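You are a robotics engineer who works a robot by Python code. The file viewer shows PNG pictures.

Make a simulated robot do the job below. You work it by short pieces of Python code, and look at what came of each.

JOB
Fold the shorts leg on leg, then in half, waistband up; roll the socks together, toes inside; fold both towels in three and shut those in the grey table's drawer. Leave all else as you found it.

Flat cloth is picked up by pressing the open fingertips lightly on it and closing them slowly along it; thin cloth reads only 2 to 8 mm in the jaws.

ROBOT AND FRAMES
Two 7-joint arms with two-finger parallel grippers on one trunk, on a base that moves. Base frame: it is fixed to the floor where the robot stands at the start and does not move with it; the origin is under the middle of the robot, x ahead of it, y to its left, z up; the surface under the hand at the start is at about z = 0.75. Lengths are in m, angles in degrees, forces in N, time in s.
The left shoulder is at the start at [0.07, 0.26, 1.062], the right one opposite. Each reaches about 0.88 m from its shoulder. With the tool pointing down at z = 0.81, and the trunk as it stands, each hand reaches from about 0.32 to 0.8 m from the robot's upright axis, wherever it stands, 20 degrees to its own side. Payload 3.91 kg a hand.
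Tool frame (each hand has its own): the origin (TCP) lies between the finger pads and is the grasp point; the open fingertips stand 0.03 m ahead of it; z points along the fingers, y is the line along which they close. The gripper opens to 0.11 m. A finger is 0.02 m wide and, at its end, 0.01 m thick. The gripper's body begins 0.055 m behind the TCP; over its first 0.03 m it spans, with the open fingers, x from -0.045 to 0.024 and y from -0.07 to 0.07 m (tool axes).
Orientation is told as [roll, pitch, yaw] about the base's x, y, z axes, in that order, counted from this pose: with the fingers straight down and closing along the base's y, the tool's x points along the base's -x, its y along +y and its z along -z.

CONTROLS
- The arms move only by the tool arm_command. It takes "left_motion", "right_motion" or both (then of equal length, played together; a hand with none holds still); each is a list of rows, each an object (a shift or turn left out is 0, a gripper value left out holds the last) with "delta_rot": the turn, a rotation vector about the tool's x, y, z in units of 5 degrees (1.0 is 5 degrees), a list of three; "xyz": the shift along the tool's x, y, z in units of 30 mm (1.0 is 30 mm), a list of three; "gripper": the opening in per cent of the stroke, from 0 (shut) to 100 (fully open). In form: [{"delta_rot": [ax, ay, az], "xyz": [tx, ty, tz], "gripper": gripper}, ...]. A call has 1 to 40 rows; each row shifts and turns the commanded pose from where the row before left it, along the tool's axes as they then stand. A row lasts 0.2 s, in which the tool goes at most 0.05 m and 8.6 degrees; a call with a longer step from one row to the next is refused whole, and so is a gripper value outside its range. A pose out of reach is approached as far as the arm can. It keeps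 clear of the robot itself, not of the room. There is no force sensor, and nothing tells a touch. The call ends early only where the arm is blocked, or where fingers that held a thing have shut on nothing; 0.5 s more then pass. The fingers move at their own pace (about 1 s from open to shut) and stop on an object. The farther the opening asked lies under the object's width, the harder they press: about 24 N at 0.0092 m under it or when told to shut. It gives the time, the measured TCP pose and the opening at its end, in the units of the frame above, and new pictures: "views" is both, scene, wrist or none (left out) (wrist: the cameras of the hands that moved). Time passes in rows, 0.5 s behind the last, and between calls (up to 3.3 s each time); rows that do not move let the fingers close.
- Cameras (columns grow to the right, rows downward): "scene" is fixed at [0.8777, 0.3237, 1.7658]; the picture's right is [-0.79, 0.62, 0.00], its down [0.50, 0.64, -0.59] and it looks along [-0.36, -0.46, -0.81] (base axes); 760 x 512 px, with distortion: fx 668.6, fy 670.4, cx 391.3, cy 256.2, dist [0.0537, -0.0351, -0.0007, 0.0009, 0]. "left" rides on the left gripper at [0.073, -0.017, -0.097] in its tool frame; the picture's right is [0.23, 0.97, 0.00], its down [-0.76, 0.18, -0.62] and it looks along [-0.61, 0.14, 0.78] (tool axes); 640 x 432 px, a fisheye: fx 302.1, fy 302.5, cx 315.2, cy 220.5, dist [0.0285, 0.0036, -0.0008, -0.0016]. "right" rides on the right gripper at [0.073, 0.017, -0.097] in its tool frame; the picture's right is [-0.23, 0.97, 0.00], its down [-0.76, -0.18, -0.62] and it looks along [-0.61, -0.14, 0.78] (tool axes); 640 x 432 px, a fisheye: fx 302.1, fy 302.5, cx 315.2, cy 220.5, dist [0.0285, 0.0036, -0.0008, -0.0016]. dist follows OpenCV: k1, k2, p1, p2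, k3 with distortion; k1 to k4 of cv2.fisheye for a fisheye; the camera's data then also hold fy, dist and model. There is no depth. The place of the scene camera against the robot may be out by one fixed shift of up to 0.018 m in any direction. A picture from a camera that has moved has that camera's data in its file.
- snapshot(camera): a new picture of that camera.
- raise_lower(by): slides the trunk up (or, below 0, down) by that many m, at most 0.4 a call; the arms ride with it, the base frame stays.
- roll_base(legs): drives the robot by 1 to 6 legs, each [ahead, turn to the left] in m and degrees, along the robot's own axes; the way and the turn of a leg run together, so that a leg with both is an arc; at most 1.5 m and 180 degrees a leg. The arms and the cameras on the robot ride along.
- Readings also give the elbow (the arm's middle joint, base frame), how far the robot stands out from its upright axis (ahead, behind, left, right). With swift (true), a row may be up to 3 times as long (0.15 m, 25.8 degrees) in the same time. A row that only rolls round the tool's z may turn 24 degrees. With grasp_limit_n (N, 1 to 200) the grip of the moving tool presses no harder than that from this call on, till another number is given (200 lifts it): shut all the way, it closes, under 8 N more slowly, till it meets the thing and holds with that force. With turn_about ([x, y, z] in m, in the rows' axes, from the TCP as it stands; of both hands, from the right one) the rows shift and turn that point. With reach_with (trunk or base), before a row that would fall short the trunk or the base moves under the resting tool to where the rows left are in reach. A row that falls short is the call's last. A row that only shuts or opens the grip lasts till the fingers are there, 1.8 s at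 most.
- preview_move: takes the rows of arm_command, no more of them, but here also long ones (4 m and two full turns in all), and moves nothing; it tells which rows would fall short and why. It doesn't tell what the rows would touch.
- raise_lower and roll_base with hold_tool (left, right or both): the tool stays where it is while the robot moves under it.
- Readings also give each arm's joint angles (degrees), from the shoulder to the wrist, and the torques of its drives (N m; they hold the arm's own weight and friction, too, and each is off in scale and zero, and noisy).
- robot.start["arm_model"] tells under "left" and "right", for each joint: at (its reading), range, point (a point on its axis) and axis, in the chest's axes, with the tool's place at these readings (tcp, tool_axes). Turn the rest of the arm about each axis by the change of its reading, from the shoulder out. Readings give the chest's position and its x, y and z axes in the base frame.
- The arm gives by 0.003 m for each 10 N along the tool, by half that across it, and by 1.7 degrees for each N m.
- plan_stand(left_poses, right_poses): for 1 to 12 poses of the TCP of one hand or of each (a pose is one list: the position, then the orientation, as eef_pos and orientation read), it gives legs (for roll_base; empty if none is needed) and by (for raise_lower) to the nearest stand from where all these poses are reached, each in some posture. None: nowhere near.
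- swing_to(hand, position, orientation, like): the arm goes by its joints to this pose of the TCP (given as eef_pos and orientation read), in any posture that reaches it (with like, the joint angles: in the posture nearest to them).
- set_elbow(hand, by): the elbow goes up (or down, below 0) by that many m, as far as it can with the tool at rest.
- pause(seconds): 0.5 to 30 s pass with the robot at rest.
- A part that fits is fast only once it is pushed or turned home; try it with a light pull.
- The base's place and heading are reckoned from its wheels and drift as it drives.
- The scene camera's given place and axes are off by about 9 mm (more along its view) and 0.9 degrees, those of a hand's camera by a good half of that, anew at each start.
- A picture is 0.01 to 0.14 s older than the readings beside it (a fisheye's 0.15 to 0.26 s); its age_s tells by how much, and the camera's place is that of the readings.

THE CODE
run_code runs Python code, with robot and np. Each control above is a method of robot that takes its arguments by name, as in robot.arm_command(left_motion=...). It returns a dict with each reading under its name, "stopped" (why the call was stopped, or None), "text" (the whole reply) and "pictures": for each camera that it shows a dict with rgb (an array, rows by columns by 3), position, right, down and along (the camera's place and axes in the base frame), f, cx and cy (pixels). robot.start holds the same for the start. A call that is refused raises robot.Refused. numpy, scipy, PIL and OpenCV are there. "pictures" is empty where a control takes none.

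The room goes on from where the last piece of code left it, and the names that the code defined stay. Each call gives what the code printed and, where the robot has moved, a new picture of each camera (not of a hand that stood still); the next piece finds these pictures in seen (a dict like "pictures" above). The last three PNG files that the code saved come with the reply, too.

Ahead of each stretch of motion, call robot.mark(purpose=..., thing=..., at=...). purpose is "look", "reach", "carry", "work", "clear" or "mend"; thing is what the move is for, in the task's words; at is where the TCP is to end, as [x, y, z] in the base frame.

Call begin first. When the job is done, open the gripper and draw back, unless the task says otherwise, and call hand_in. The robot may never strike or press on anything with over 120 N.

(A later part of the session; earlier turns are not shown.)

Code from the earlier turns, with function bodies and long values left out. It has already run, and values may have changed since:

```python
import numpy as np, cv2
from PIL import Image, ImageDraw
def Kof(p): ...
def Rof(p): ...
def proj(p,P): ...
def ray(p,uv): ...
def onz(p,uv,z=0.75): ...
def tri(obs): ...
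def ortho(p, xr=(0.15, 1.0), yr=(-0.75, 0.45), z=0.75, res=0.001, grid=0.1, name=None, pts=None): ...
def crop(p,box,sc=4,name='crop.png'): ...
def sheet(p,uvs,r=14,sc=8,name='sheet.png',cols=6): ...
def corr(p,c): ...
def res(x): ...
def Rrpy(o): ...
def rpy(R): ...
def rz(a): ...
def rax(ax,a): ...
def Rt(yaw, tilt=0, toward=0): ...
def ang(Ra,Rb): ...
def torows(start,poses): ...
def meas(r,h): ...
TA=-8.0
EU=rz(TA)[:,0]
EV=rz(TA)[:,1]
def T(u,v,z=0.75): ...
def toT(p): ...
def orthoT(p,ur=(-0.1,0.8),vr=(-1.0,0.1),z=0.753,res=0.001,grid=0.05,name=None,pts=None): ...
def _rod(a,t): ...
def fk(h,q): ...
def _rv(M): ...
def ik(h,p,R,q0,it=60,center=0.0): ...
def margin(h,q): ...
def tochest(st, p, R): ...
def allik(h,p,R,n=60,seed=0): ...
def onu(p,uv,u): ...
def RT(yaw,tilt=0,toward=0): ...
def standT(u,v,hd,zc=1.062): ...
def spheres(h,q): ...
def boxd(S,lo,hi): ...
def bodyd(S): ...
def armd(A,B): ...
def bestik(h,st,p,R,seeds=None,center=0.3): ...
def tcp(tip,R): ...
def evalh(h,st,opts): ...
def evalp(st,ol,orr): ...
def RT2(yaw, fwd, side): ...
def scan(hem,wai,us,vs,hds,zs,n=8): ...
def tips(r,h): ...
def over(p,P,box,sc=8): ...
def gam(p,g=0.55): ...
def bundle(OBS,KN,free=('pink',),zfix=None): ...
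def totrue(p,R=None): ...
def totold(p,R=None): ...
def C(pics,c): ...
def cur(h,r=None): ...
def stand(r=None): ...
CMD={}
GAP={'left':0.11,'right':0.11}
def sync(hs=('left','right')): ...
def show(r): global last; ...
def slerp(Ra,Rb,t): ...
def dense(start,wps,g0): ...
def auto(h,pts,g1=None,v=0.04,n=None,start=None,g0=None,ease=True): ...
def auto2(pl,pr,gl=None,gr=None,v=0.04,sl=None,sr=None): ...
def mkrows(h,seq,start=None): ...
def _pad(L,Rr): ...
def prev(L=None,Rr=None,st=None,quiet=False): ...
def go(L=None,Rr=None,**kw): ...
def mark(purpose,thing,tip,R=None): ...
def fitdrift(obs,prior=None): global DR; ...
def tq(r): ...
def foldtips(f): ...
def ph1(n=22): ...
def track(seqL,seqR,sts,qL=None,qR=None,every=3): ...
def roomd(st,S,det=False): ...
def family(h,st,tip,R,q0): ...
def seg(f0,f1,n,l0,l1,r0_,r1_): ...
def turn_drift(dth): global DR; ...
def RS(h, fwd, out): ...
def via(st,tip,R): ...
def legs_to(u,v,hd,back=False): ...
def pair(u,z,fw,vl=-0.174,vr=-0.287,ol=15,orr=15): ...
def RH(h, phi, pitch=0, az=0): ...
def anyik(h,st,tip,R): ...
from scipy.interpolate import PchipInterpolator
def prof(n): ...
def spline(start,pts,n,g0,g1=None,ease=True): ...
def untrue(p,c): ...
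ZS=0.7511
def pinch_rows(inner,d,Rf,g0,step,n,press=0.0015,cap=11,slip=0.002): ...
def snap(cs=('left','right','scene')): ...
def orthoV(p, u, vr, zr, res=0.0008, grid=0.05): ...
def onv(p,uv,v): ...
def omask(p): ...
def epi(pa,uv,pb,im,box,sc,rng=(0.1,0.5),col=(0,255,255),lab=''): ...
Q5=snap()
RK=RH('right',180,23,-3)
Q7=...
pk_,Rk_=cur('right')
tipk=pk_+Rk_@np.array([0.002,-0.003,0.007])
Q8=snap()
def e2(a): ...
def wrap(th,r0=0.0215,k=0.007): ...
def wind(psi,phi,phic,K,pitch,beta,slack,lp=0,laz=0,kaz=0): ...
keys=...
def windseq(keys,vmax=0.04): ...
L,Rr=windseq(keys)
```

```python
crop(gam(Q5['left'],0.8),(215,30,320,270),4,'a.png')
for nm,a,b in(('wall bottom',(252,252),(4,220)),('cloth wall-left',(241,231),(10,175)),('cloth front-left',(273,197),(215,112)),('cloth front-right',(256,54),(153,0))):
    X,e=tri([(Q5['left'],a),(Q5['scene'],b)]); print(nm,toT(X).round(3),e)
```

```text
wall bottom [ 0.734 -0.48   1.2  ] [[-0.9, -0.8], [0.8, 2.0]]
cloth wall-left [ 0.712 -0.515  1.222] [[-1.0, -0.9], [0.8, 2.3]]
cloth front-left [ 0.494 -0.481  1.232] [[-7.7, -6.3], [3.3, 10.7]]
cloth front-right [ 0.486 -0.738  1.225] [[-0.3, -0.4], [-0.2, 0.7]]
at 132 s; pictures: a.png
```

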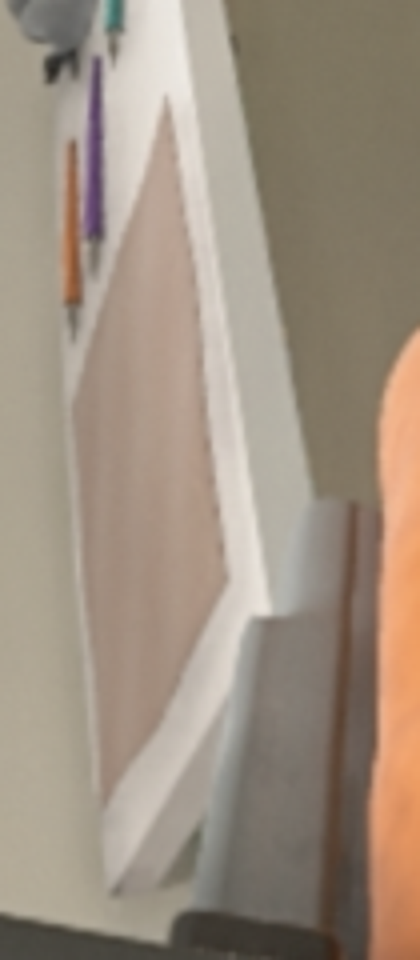

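```python
WL,WR=L,Rr
def look3(Q,name='b.png',half=75,sc=6):
    p,_=cur('right'); c=proj(Q['scene'],p)[0].astype(int); crop(gam(Q['scene'],0.7),(c[0]-half,c[1]-half,c[0]+half+20,c[1]+half+20),sc,name)
mark('work','socks',*WR[-1][:2]); r=go(WL[:22],WR[:22]); tq(r); Q9=snap(); look3(Q9)
```

```text
t 137.3 stopped None | standT [-0.204 -0.291  1.131] 5.4
  left tip [ 0.34  -0.38   0.942] err [ 0.4 -0.2 -0.6] 0.3 rpyT [ 165.   83. -103.] gap 0.0044 q [61, 18, -81, 84, -4, 30, -116]
  right tip [ 0.247 -0.264  1.107] err [0.4 0.2 0.3] 0.2 rpyT [ -89.   17. -180.] gap 0.0042 q [68, 46, -61, 128, -20, 5, -21]
  tq L [21.52, -2.13, 9.5, 2.53, 1.56, 0.61, 0.27] R [16.11, 2.88, 8.18, 1.47, 1.91, 0.08, -0.15]
at 138 s; pictures: scene, right, left, b.png
```

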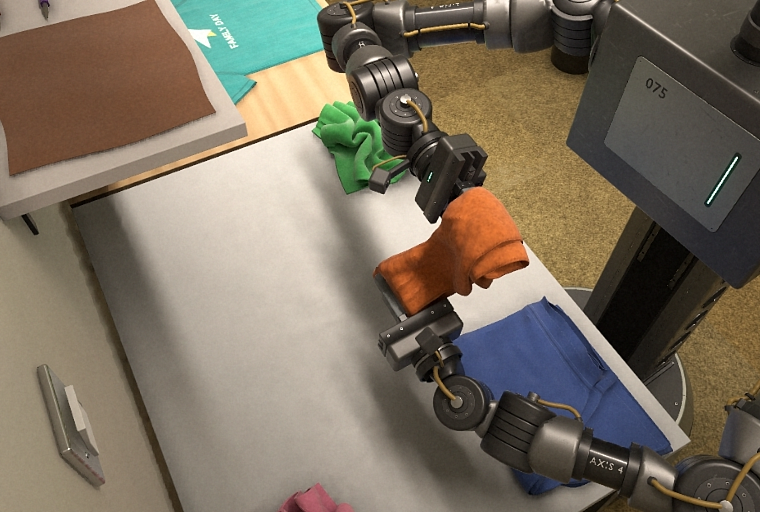

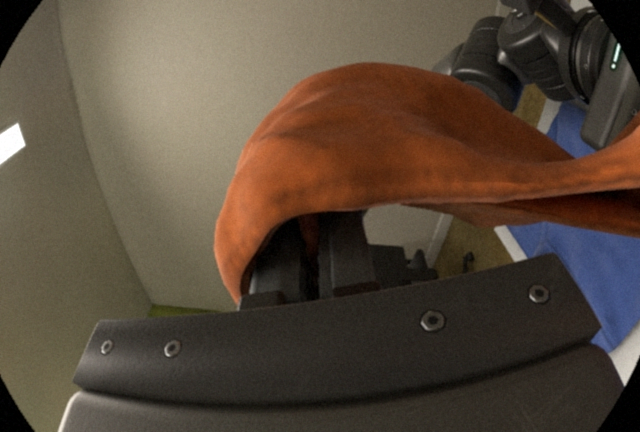

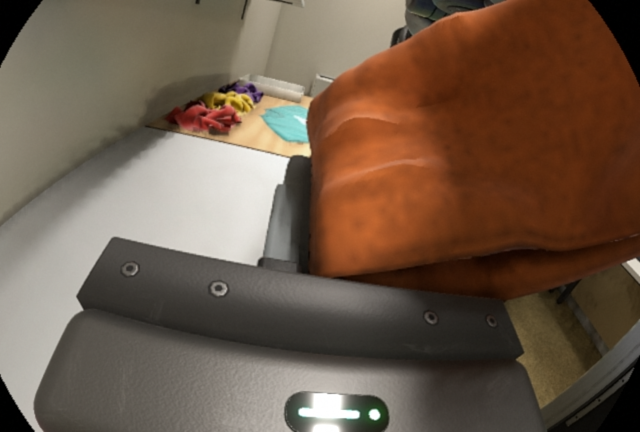

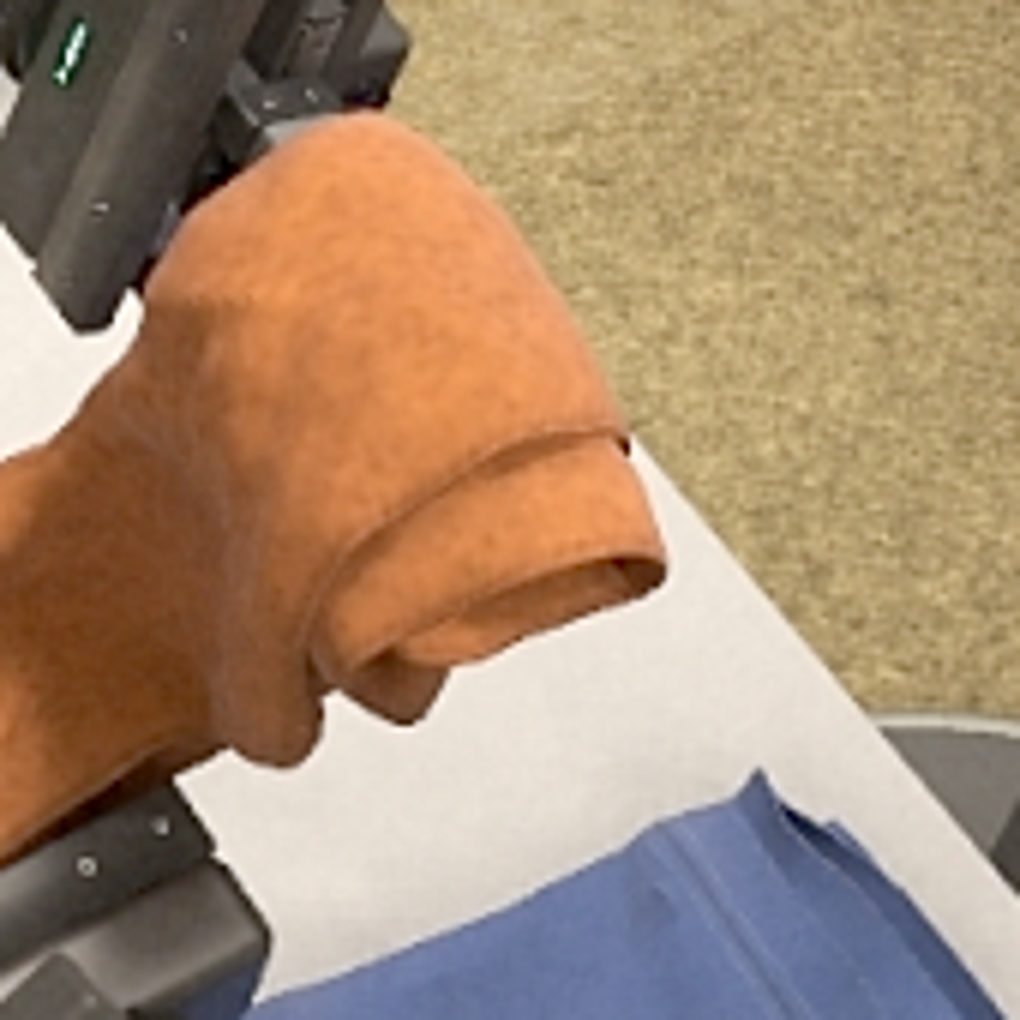

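```python
r=go(WL[22:],WR[22:]); tq(r); Q10=snap(); look3(Q10)
```

```text
t 143.8 stopped None | standT [-0.204 -0.291  1.13 ] 5.4
  left tip [ 0.259 -0.311  0.931] err [ 0.2 -0.4 -0.3] 0.2 rpyT [ 100.   54. -172.] gap 0.0044 q [53, 32, -76, 104, -11, 27, -87]
  right tip [ 0.275 -0.251  1.06 ] err [-0.4 -0.7  0.2] 0.4 rpyT [90. 35.  0.] gap 0.0042 q [66, 44, -69, 121, -14, 9, -158]
  tq L [17.41, 0.41, 9.05, 3.02, 1.59, 0.68, 0.23] R [17.03, 3.28, 8.98, 2.34, 1.99, 0.28, -0.1]
at 144 s; pictures: scene, right, left, b.png
```

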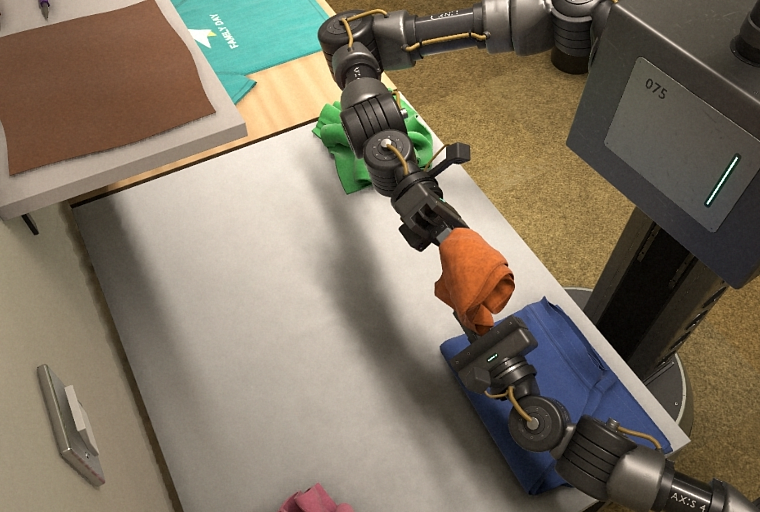

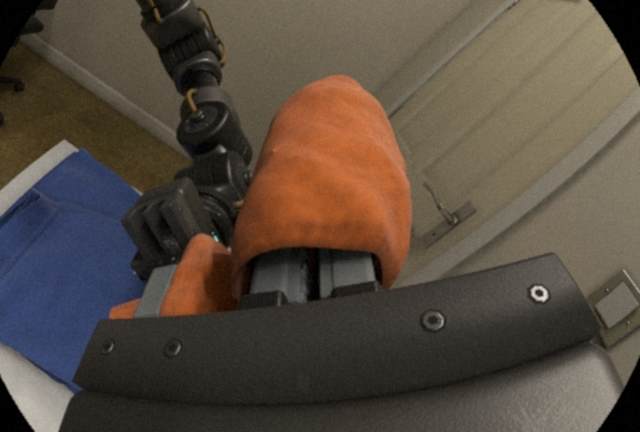

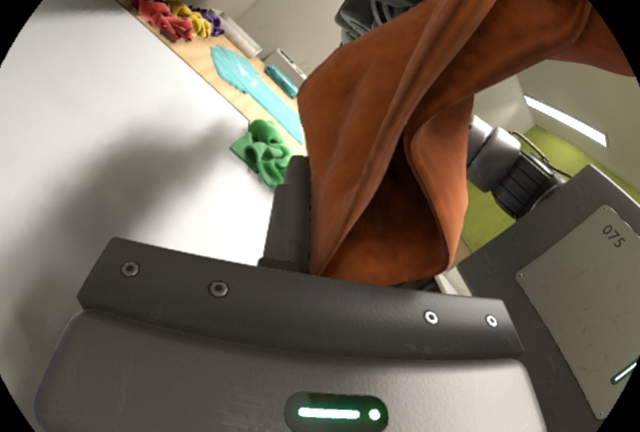

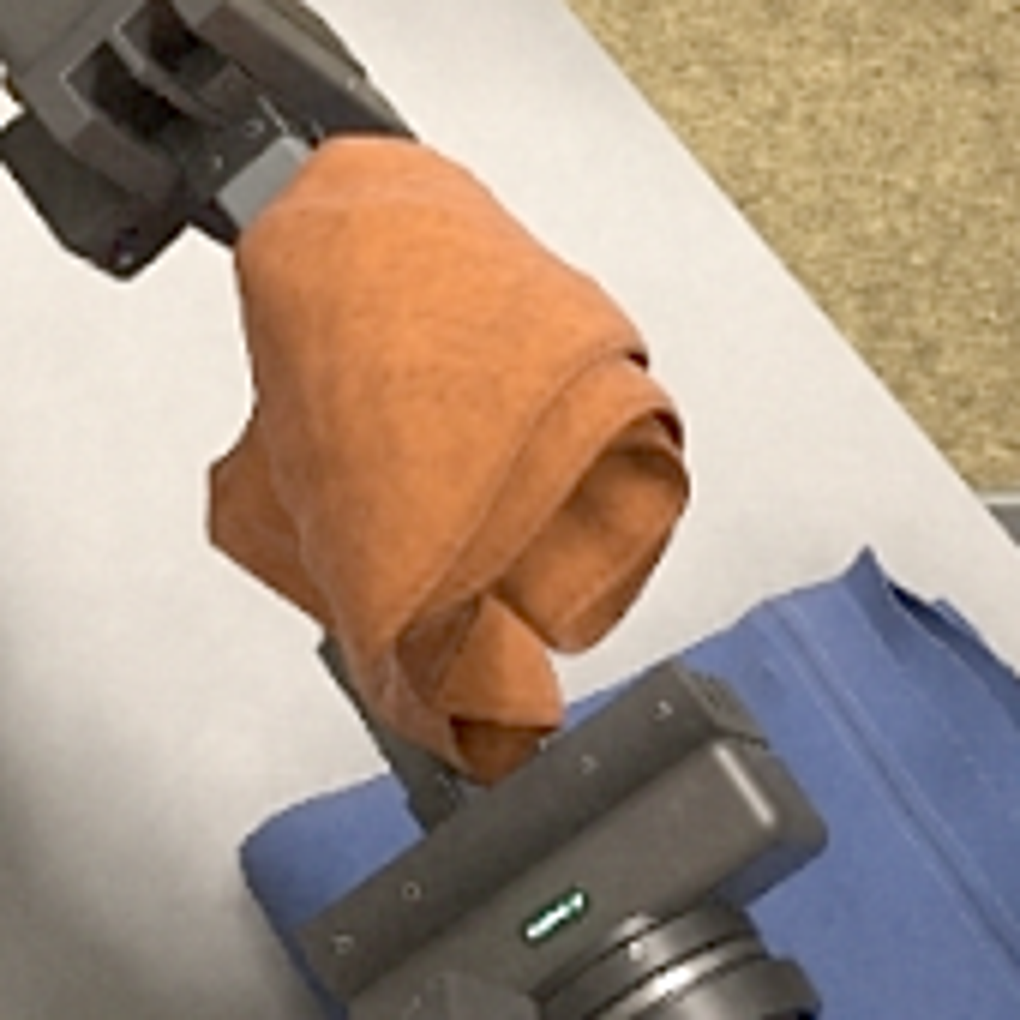

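```python
keys2=np.array([
 [200,-55,35, 0.275,-0.25,1.06,  0,5,0.02,-6,0,0],
 [245,-52,72, 0.30,-0.245,1.03,  0,7,0.014,-3,0,0],
 [295,-45,115,0.31,-0.24,1.0,    0,8,0.009,0,0,0],
 [345,-30,155,0.30,-0.235,0.975, 0,6,0.005,0,0,0]])
keys3=np.array([keys2[-1],
 [395,0,195,  0.28,-0.23,0.96,   0,3,0.003,0,0,0],
 [450,42,235, 0.265,-0.225,0.96,  0,0,0.003,0,0,0]])
L,Rr=windseq(keys2); t=prev(L,Rr); qa,qb=track(L,Rr,[stand()]*len(L),every=3)
sv=dict(CMD); CMD['left']=L[-1][:2]; CMD['right']=Rr[-1][:2]; L3,R3=windseq(keys3); CMD.update(sv)
track(L3,R3,[stand()]*len(L3),qa,qb,every=3); prev(L+L3,Rr+R3)
print([(toT(a[0])-toT(b[0])).round(3).tolist() for a,b in zip((L+L3)[::3],(Rr+R3)[::3])])
if 'short' not in t:
    mark('work','socks',*L[-1][:2]); r=go(L,Rr); tq(r); Q11=snap(); look3(Q11)
```

```text
n 17 start offset [ 0.  0. -0.] end th,s,free [555.      0.219   0.081]
preview: every row is in reach
0 hd 5 e 0.000 0.000 [ 52.  32. -74. 105. -12.  25. -85.] [  68.   45.  -73.  120.  -11.   11. -158.] arms 0.061 body 0.123 0.153 room 0.079 0.136
3 hd 5 e 0.000 0.000 [ 48.  33. -68. 113. -18.  19. -63.] [  73.   45.  -83.  116.   -4.   14. -157.] arms 0.053 body 0.125 0.153 room 0.098 0.131
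6 hd 5 e 0.000 0.000 [ 48.  34. -62. 119. -24.  13. -36.] [  75.   44.  -90.  113.    2.   15. -155.] arms 0.053 body 0.127 0.151 room 0.131 0.134
9 hd 5 e 0.000 0.000 [ 50.  34. -58. 122. -29.  11.  -5.] [  76.   42.  -94.  111.    5.   17. -152.] arms 0.044 body 0.128 0.149 room 0.161 0.142
12 hd 5 e 0.000 0.000 [ 53.  33. -54. 120. -32.  12.  21.] [  74.   42.  -95.  110.    5.   17. -147.] arms 0.036 body 0.127 0.148 room 0.179 0.153
15 hd 5 e 0.000 0.000 [ 55.  32. -52. 116. -34.  15.  43.] [  71.   42.  -92.  110.    4.   16. -141.] arms 0.029 body 0.126 0.147 room 0.190 0.147
16 hd 5 e 0.000 0.000 [ 56.  32. -52. 116. -34.  16.  46.] [  70.   42.  -92.  110.    3.   16. -140.] arms 0.029 body 0.126 0.147 room 0.191 0.145
n 12 start offset [0. 0. 0.] end th,s,free [588.      0.237   0.063]
0 hd 5 e 0.000 0.000 [ 56.  32. -52. 115. -34.  16.  49.] [  69.   42.  -91.  111.    3.   16. -138.] arms 0.028 body 0.126 0.146 room 0.192 0.143
3 hd 5 e 0.000 0.000 [ 57.  30. -51. 109. -36.  20.  70.] [  64.   41.  -86.  112.   -1.   15. -125.] arms 0.024 body 0.124 0.145 room 0.191 0.132
6 hd 5 e 0.000 0.000 [ 57.  29. -51. 102. -38.  24.  88.] [  59.   41.  -79.  114.   -6.   13. -107.] arms 0.020 body 0.120 0.144 room 0.183 0.130
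9 hd 5 e 0.000 0.000 [ 55.  27. -49.  96. -42.  27. 104.] [ 55.  40. -73. 115. -11.  11. -85.] arms 0.017 body 0.116 0.141 room 0.169 0.123
11 hd 5 e 0.000 0.000 [ 54.  26. -48.  94. -44.  28. 110.] [ 53.  39. -69. 115. -14.  11. -76.] arms 0.016 body 0.113 0.140 room 0.160 0.113
preview: every row is in reach
[[-0.025, -0.061, -0.126], [-0.072, -0.063, -0.097], [-0.099, -0.064, -0.05], [-0.102, -0.064, -0.001], [-0.085, -0.062, 0.041], [-0.055, -0.059, 0.067], [-0.034, -0.057, 0.077], [0.006, -0.054, 0.079], [0.04, -0.052, 0.062], [0.061, -0.05, 0.036]]
t 148.0 stopped None | standT [-0.204 -0.291  1.132] 5.4
  left tip [ 0.25  -0.294  1.044] err [ 0.5 -0.5 -0.6] 0.4 rpyT [  90.  -65. -180.] gap 0.0042 q [60, 35, -61, 116, -26, 17, 48]
  right tip [ 0.3   -0.236  0.976] err [ 0.  -0.6  0.8] 0.3 rpyT [91. 60.  0.] gap 0.0042 q [58, 40, -72, 110, -12, 15, -145]
  tq L [18.02, 1.34, 9.79, 2.05, 2.18, 0.36, 0.25] R [17.56, 3.25, 8.93, 3.52, 1.55, 0.32, -0.08]
at 148 s; pictures: scene, right, left, b.png
```

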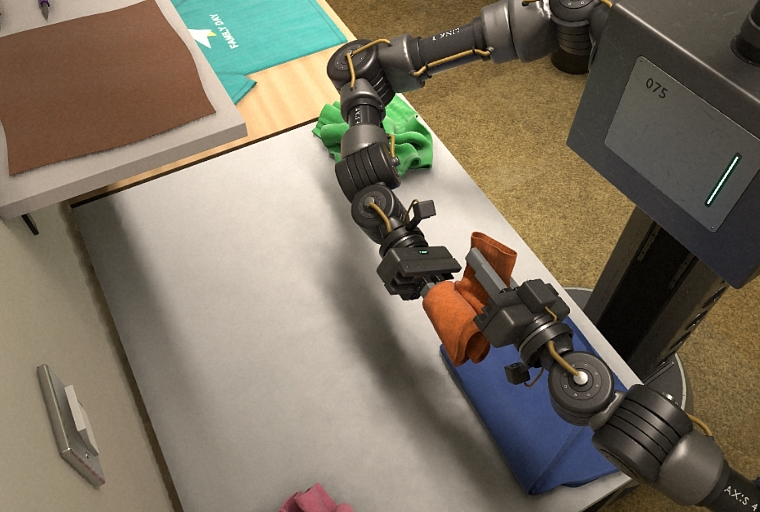

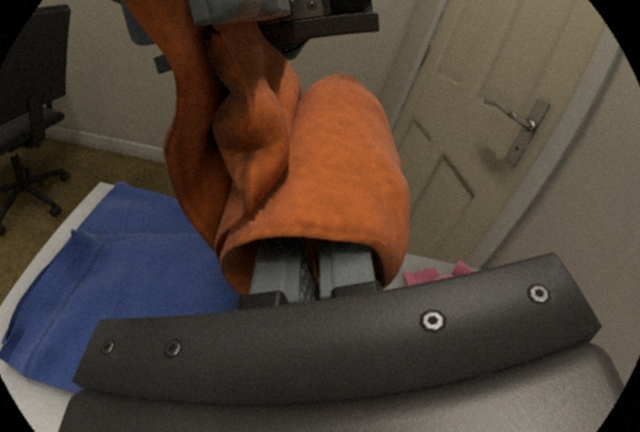

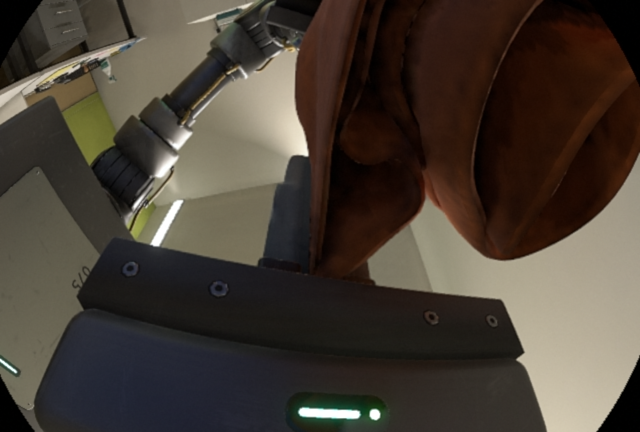

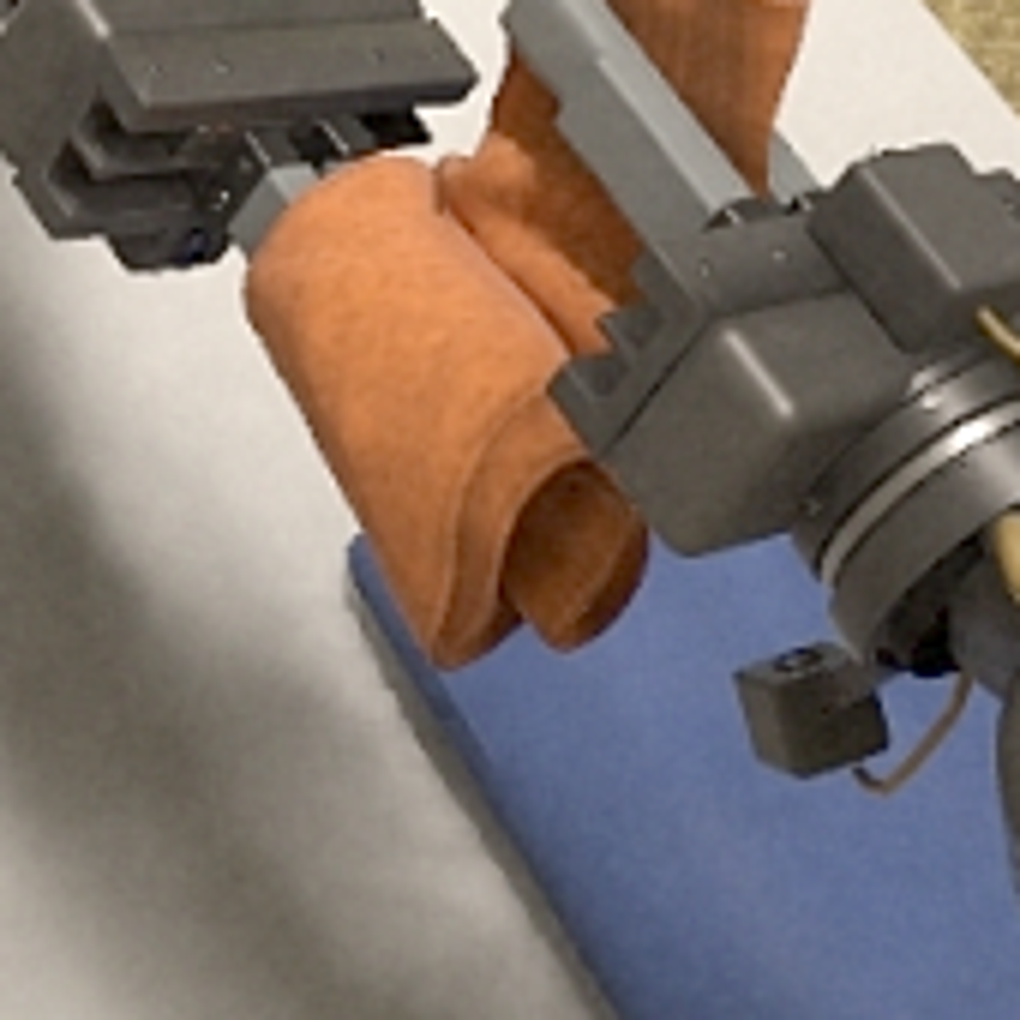

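```python
keys3=np.array([keys2[-1],
 [395,-8,195,  0.28,-0.23,0.96,   0,4,-0.004,0,0,0],
 [455,35,240, 0.265,-0.225,0.97,  0,2,-0.008,0,0,0]])
L,Rr=windseq(keys3); t=prev(L,Rr)
if 'short' not in t:
    mark('work','socks',*L[-1][:2]); r=go(L,Rr); tq(r); Q12=snap(); look3(Q12)
```

```text
n 12 start offset [0. 0. 0.] end th,s,free [600.      0.244   0.067]
preview: every row is in reach
t 151.6 stopped None | standT [-0.204 -0.291  1.132] 5.4
  left tip [ 0.334 -0.278  0.994] err [-0.1 -0.7 -1.1] 0.5 rpyT [-90. -30.   0.] gap 0.0042 q [57, 28, -54, 94, -38, 29, 118]
  right tip [ 0.266 -0.226  0.97 ] err [ 0.5 -0.6 -0.1] 0.1 rpyT [-90.  55. 180.] gap 0.004 q [51, 38, -65, 116, -17, 9, -82]
  tq L [20.2, 0.74, 9.38, 2.1, 1.66, 0.17, 0.33] R [16.3, 2.35, 8.41, 5.47, 1.67, 1.02, -0.19]
at 152 s; pictures: scene, right, left, b.png
```

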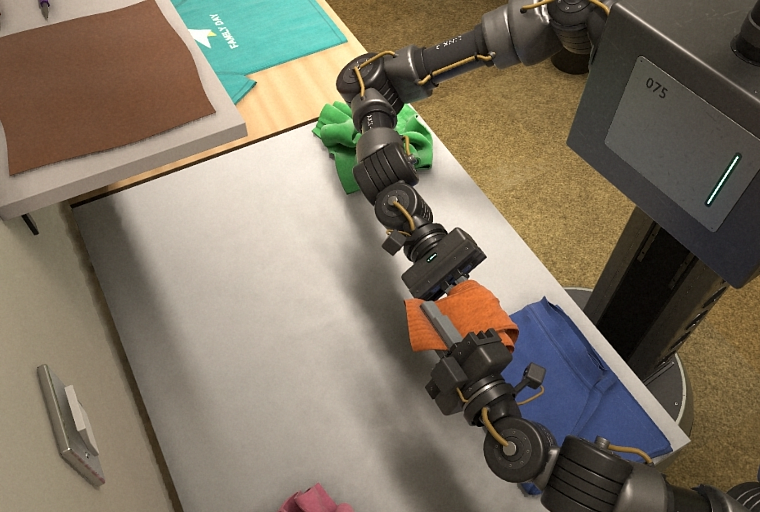

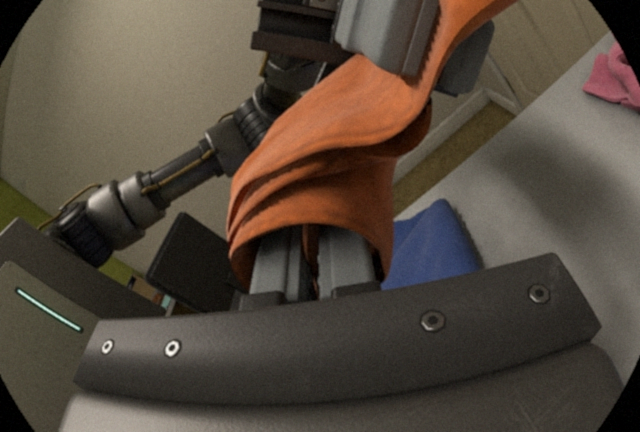

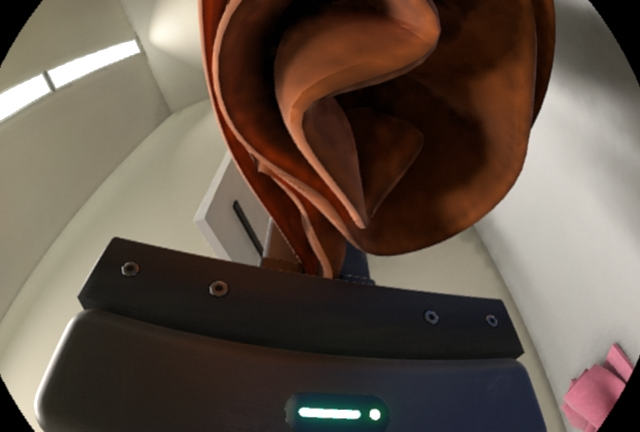

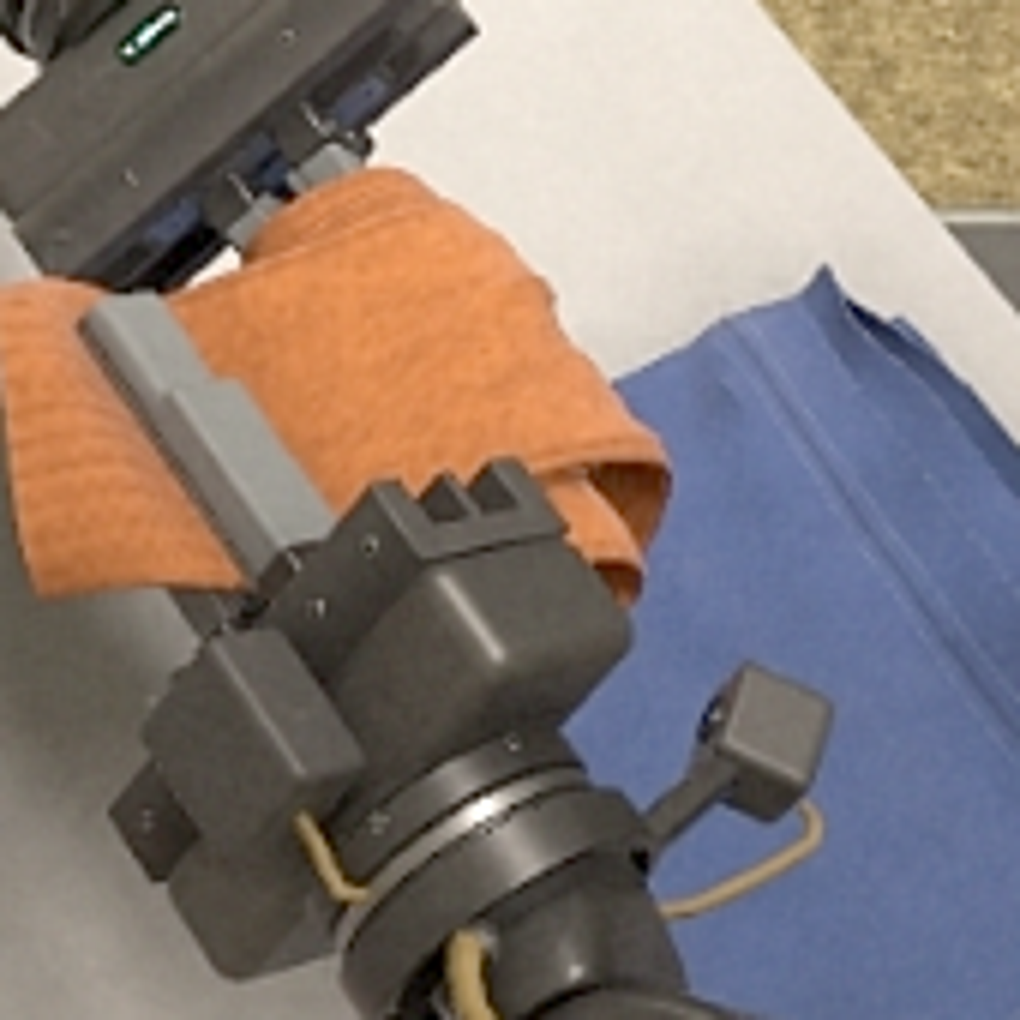

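```python
p,R=CMD['left']
L=dense(CMD['left'],[(p+0.008*EU-[0,0,0.006],RH('left',246,0),0.028,3)],0.0)
L+=auto('left',[(p+0.045*EU-[0,0,0.025]+0.005*EV,RH('left',250,0)),(p+0.085*EU-[0,0,0.035]+0.03*EV,RH('left',240,5)),(p+0.11*EU+0.11*EV+[0,0,-0.01],RH('left',215,22))],0.04,v=0.03,start=L[-1][:2],g0=0.028)
t=prev(L)
if 'short' not in t:
    mark('clear','socks',*L[-1][:2]); r=go(L); Q13=snap(); look3(Q13)
```

```text
preview: every row is in reach
t 159.0 stopped None | standT [-0.204 -0.291  1.132] 5.4
  left tip [ 0.444 -0.168  0.985] err [-0.2 -1.  -0.9] 0.5 rpyT [-55. -49. -27.] gap 0.0383 q [87, 27, -84, 60, -48, 52, 84]
  right tip [ 0.266 -0.226  0.971] err [ 0.6 -0.6  0.5] 0.1 rpyT [-90.  55. 180.] gap 0.004 q [51, 38, -65, 116, -17, 9, -82]
at 159 s; pictures: scene, left, b.png
```

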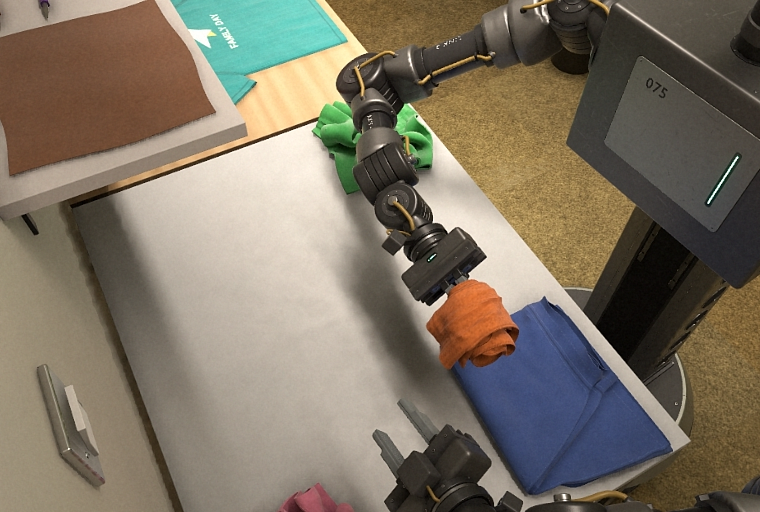

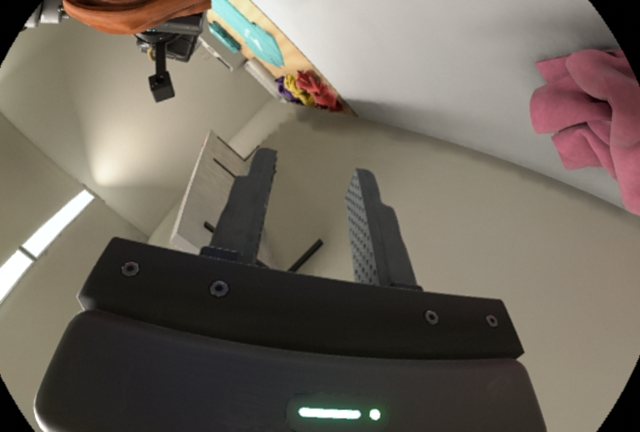

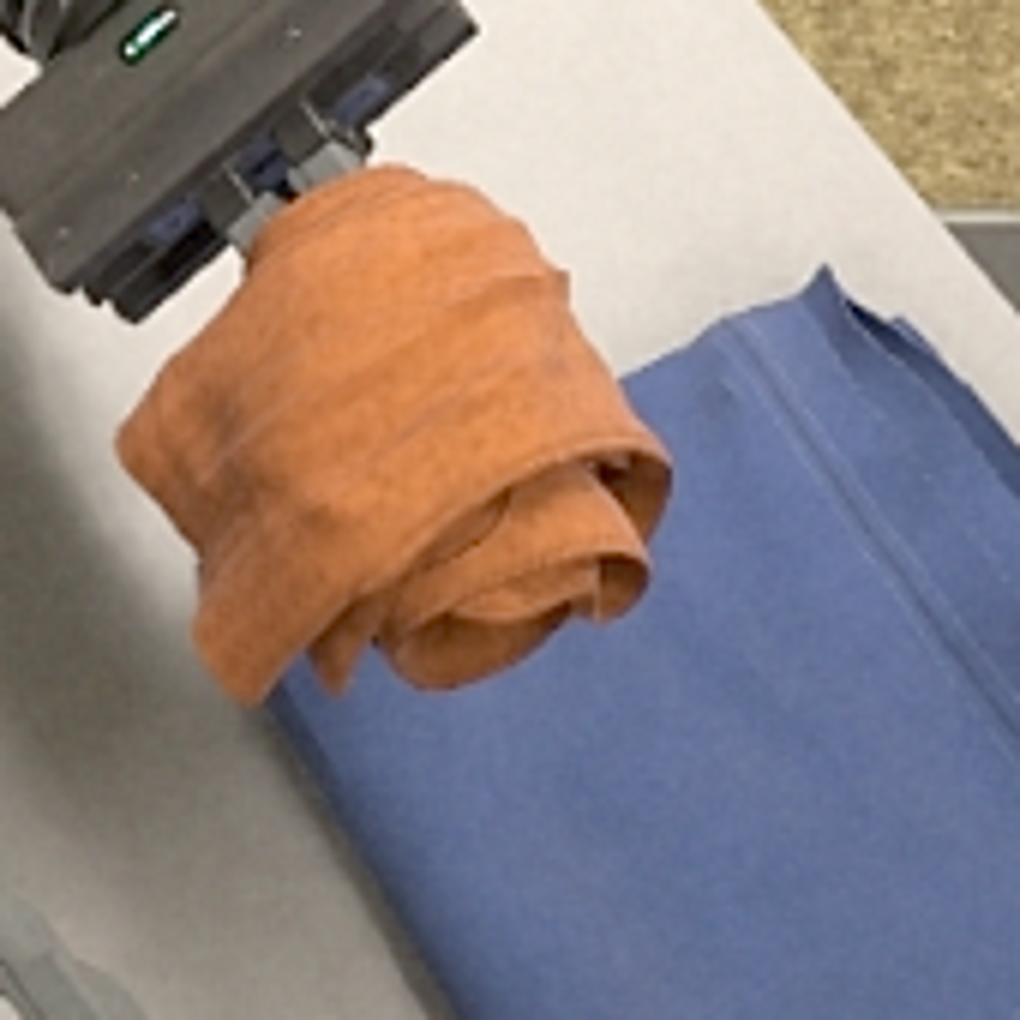

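```python
Q13=snap()
Image.fromarray(gam(Q13['right'],0.7)['rgb']).resize((1280,864),Image.BICUBIC).save('a.png'); crop(gam(Q13['left'],0.7),(40,0,260,110),5,'b.png');
```

```text
at 159 s; pictures: a.png, b.png
```

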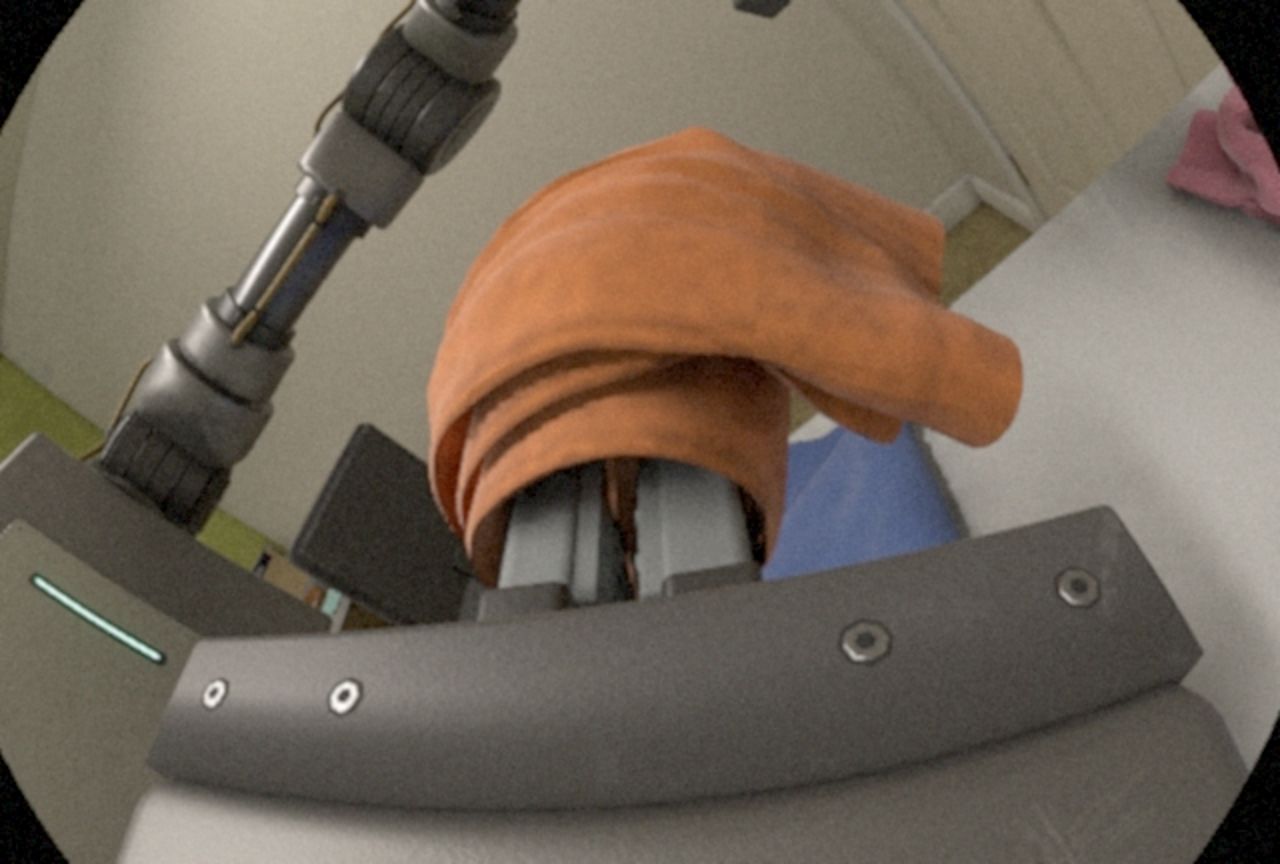

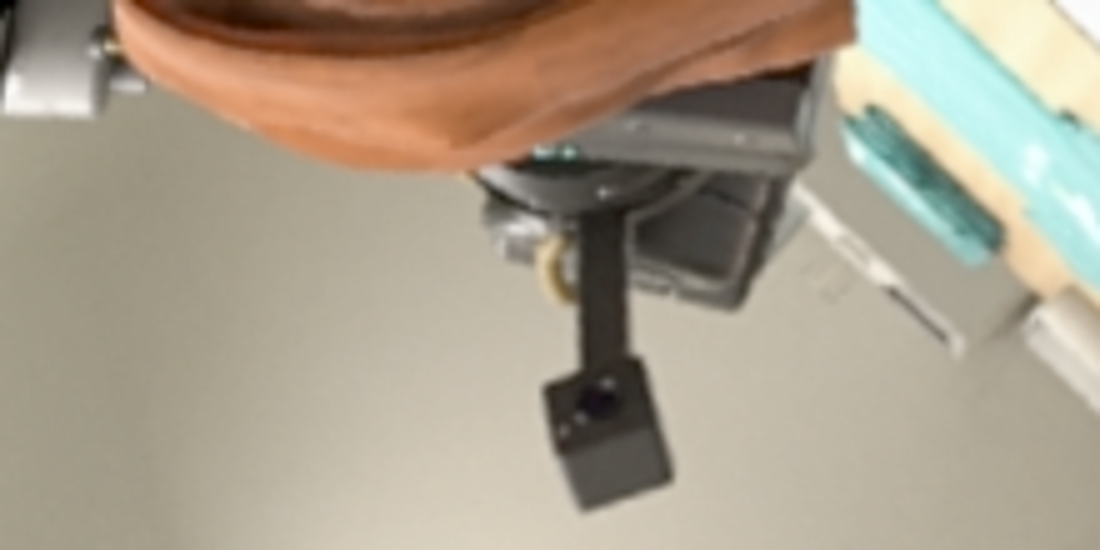

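```python
import inspect
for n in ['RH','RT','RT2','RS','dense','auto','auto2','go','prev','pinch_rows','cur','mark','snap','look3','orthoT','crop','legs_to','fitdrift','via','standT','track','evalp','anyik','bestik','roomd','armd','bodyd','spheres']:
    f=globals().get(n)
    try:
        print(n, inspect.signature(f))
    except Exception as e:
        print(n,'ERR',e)
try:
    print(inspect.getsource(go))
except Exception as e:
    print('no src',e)
Q=snap()
print(Q.keys())
for h in ['left','right']:
    t,R=cur(h); print(h,toT(t).round(4),R.round(3),GAP[h])
from PIL import Image
for c in ['scene','left','right']:
    Image.fromarray(Q[c]['rgb']).save(f'/tmp/q_{c}.png')
```

```text
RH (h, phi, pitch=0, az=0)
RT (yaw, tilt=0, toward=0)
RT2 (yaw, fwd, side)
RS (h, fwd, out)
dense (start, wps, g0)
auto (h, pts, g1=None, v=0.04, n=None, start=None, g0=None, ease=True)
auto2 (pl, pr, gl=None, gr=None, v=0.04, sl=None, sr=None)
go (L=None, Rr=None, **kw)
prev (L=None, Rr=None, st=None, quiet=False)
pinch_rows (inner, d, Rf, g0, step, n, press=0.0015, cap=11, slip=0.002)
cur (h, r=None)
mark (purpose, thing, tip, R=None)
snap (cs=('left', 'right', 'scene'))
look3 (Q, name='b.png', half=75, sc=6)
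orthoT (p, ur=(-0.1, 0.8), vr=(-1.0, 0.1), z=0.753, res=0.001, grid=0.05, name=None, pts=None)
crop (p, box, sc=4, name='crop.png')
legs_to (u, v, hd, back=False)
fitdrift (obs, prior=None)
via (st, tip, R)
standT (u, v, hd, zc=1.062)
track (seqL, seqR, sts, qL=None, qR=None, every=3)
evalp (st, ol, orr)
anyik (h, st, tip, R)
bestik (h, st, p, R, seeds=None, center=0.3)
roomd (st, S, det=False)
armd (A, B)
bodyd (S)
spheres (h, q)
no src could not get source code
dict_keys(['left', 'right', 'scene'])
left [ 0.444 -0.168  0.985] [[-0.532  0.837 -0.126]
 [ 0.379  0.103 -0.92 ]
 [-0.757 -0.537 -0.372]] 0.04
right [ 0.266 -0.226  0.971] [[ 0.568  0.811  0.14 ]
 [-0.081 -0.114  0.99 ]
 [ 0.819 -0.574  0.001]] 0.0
at 159 s; pictures: q_scene.png, q_left.png, q_right.png
```

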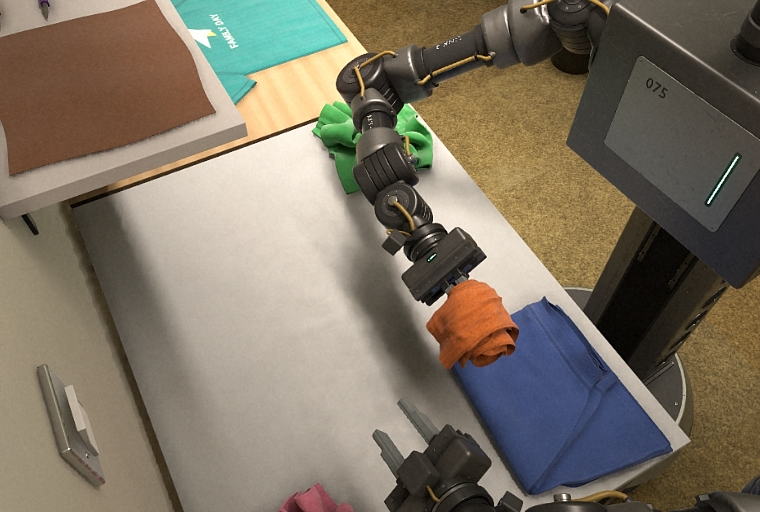

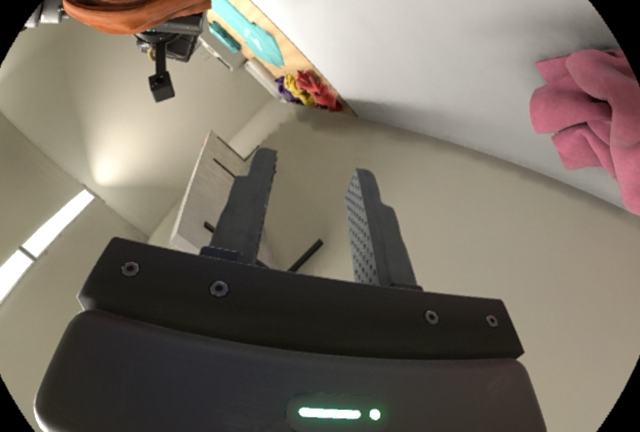

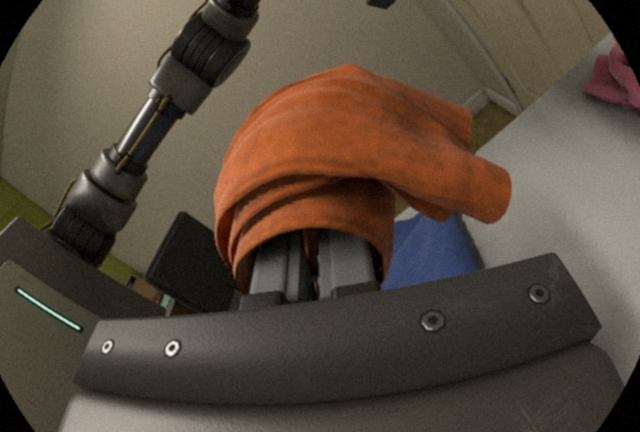

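```python
crop(Q['scene'],(400,250,550,400),6,'crop.png')
print('ZS',ZS)
tl,Rl=cur('left'); trr,Rr_=cur('right')
pl=[(T(0.44,-0.10,0.95),RH('left',155,32)),(T(0.40,-0.035,0.87),RH('left',90,45))]
pr=[(T(0.30,-0.19,0.92),RH('right',65,13)),(T(0.335,-0.16,0.865),RH('right',95,27))]
L,Rr=auto2(pl,pr,gl=0.01,gr=None,v=0.03)
print(len(L),len(Rr))
prev(L,Rr)
```

```text
ZS 0.7511
17 17
preview: every row is in reach
at 159 s; pictures: scene, crop.png
```

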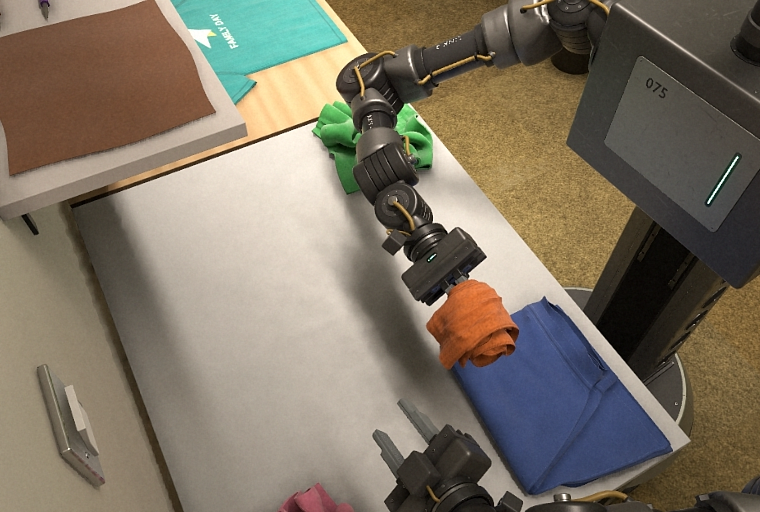

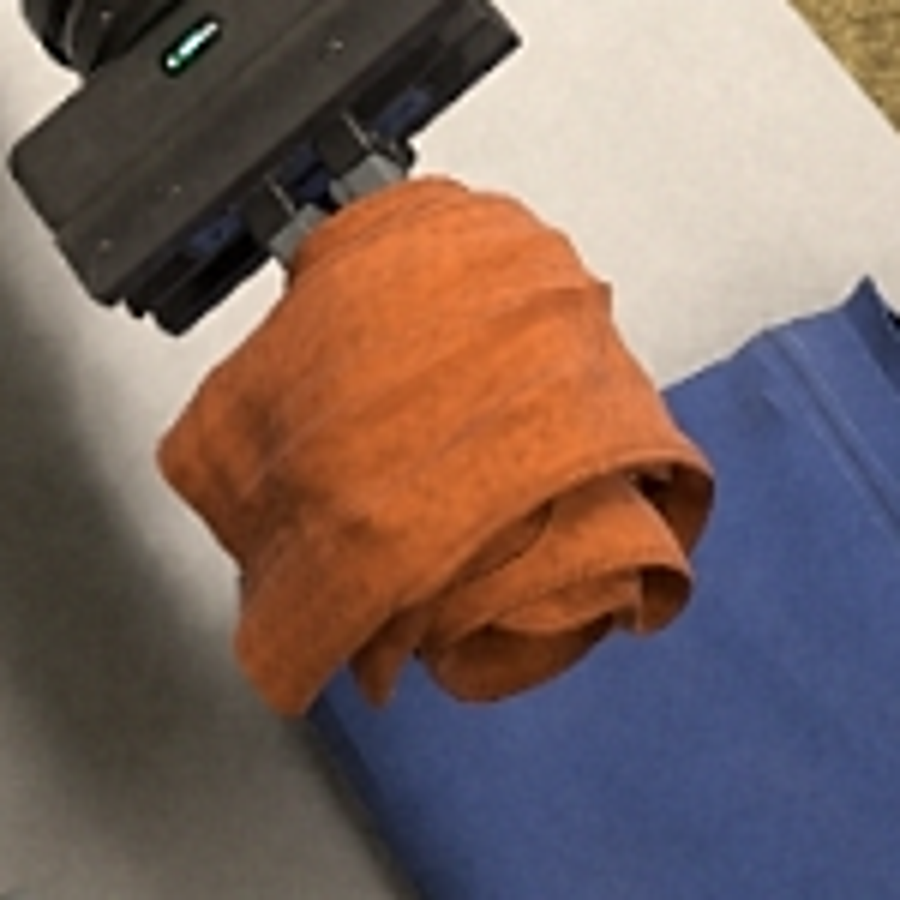

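```python
st=stand()
o=track(L,Rr,[st]*len(L))
print(o if not isinstance(o,tuple) else [type(x) for x in o])
```

```text
0 hd 5 e 0.000 0.000 [ 88.  26. -86.  60. -47.  53.  81.] [ 51.  38. -65. 116. -18.   9. -81.] arms 0.167 body 0.120 0.138 room 0.195 0.107
3 hd 5 e 0.000 0.000 [ 91.  27. -94.  58. -45.  57.  58.] [ 52.  35. -63. 113. -24.   7. -70.] arms 0.166 body 0.121 0.131 room 0.192 0.105
6 hd 5 e 0.000 0.000 [ 93.  29. -99.  59. -45.  57.  32.] [ 54.  32. -63. 109. -30.   5. -59.] arms 0.162 body 0.124 0.125 room 0.201 0.107
9 hd 5 e 0.000 0.000 [  94.   29. -103.   57.  -48.   58.    4.] [ 56.  29. -63. 104. -35.   3. -48.] arms 0.158 body 0.125 0.118 room 0.202 0.111
12 hd 5 e 0.000 0.000 [  94.   31. -106.   60.  -51.   54.  -24.] [ 58.  26. -65. 100. -40.   1. -37.] arms 0.150 body 0.129 0.112 room 0.196 0.118
15 hd 5 e 0.000 0.000 [  92.   35. -103.   66.  -54.   46.  -48.] [ 61.  23. -67.  94. -43.   1. -26.] arms 0.141 body 0.137 0.106 room 0.185 0.121
16 hd 5 e 0.000 0.000 [  91.   36. -101.   67.  -55.   44.  -52.] [ 62.  22. -68.  93. -43.   2. -25.] arms 0.140 body 0.138 0.105 room 0.182 0.120
[<class 'numpy.ndarray'>, <class 'numpy.ndarray'>]
at 159 s; pictures: none, as the robot has not moved
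```

```python
mark('carry','rolled socks',*pr[-1])
r=go(L,Rr)
Q=snap()
for c in ['left']:
    Image.fromarray(Q[c]['rgb']).save(f'/tmp/q_{c}.png')
```

```text
t 163.1 stopped None | standT [-0.204 -0.291  1.13 ] 5.4
  left tip [ 0.399 -0.036  0.869] err [-0.9 -0.9 -0.9] 0.4 rpyT [  45.   -0. -180.] gap 0.0101 q [102, 35, -129, 73, -22, 51, -32]
  right tip [ 0.335 -0.161  0.865] err [-0.5 -0.8  0.3] 0.3 rpyT [-63.  -4. 178.] gap 0.0042 q [63, 22, -70, 94, -42, 1, -24]
at 163 s; pictures: scene, right, left, q_left.png
```

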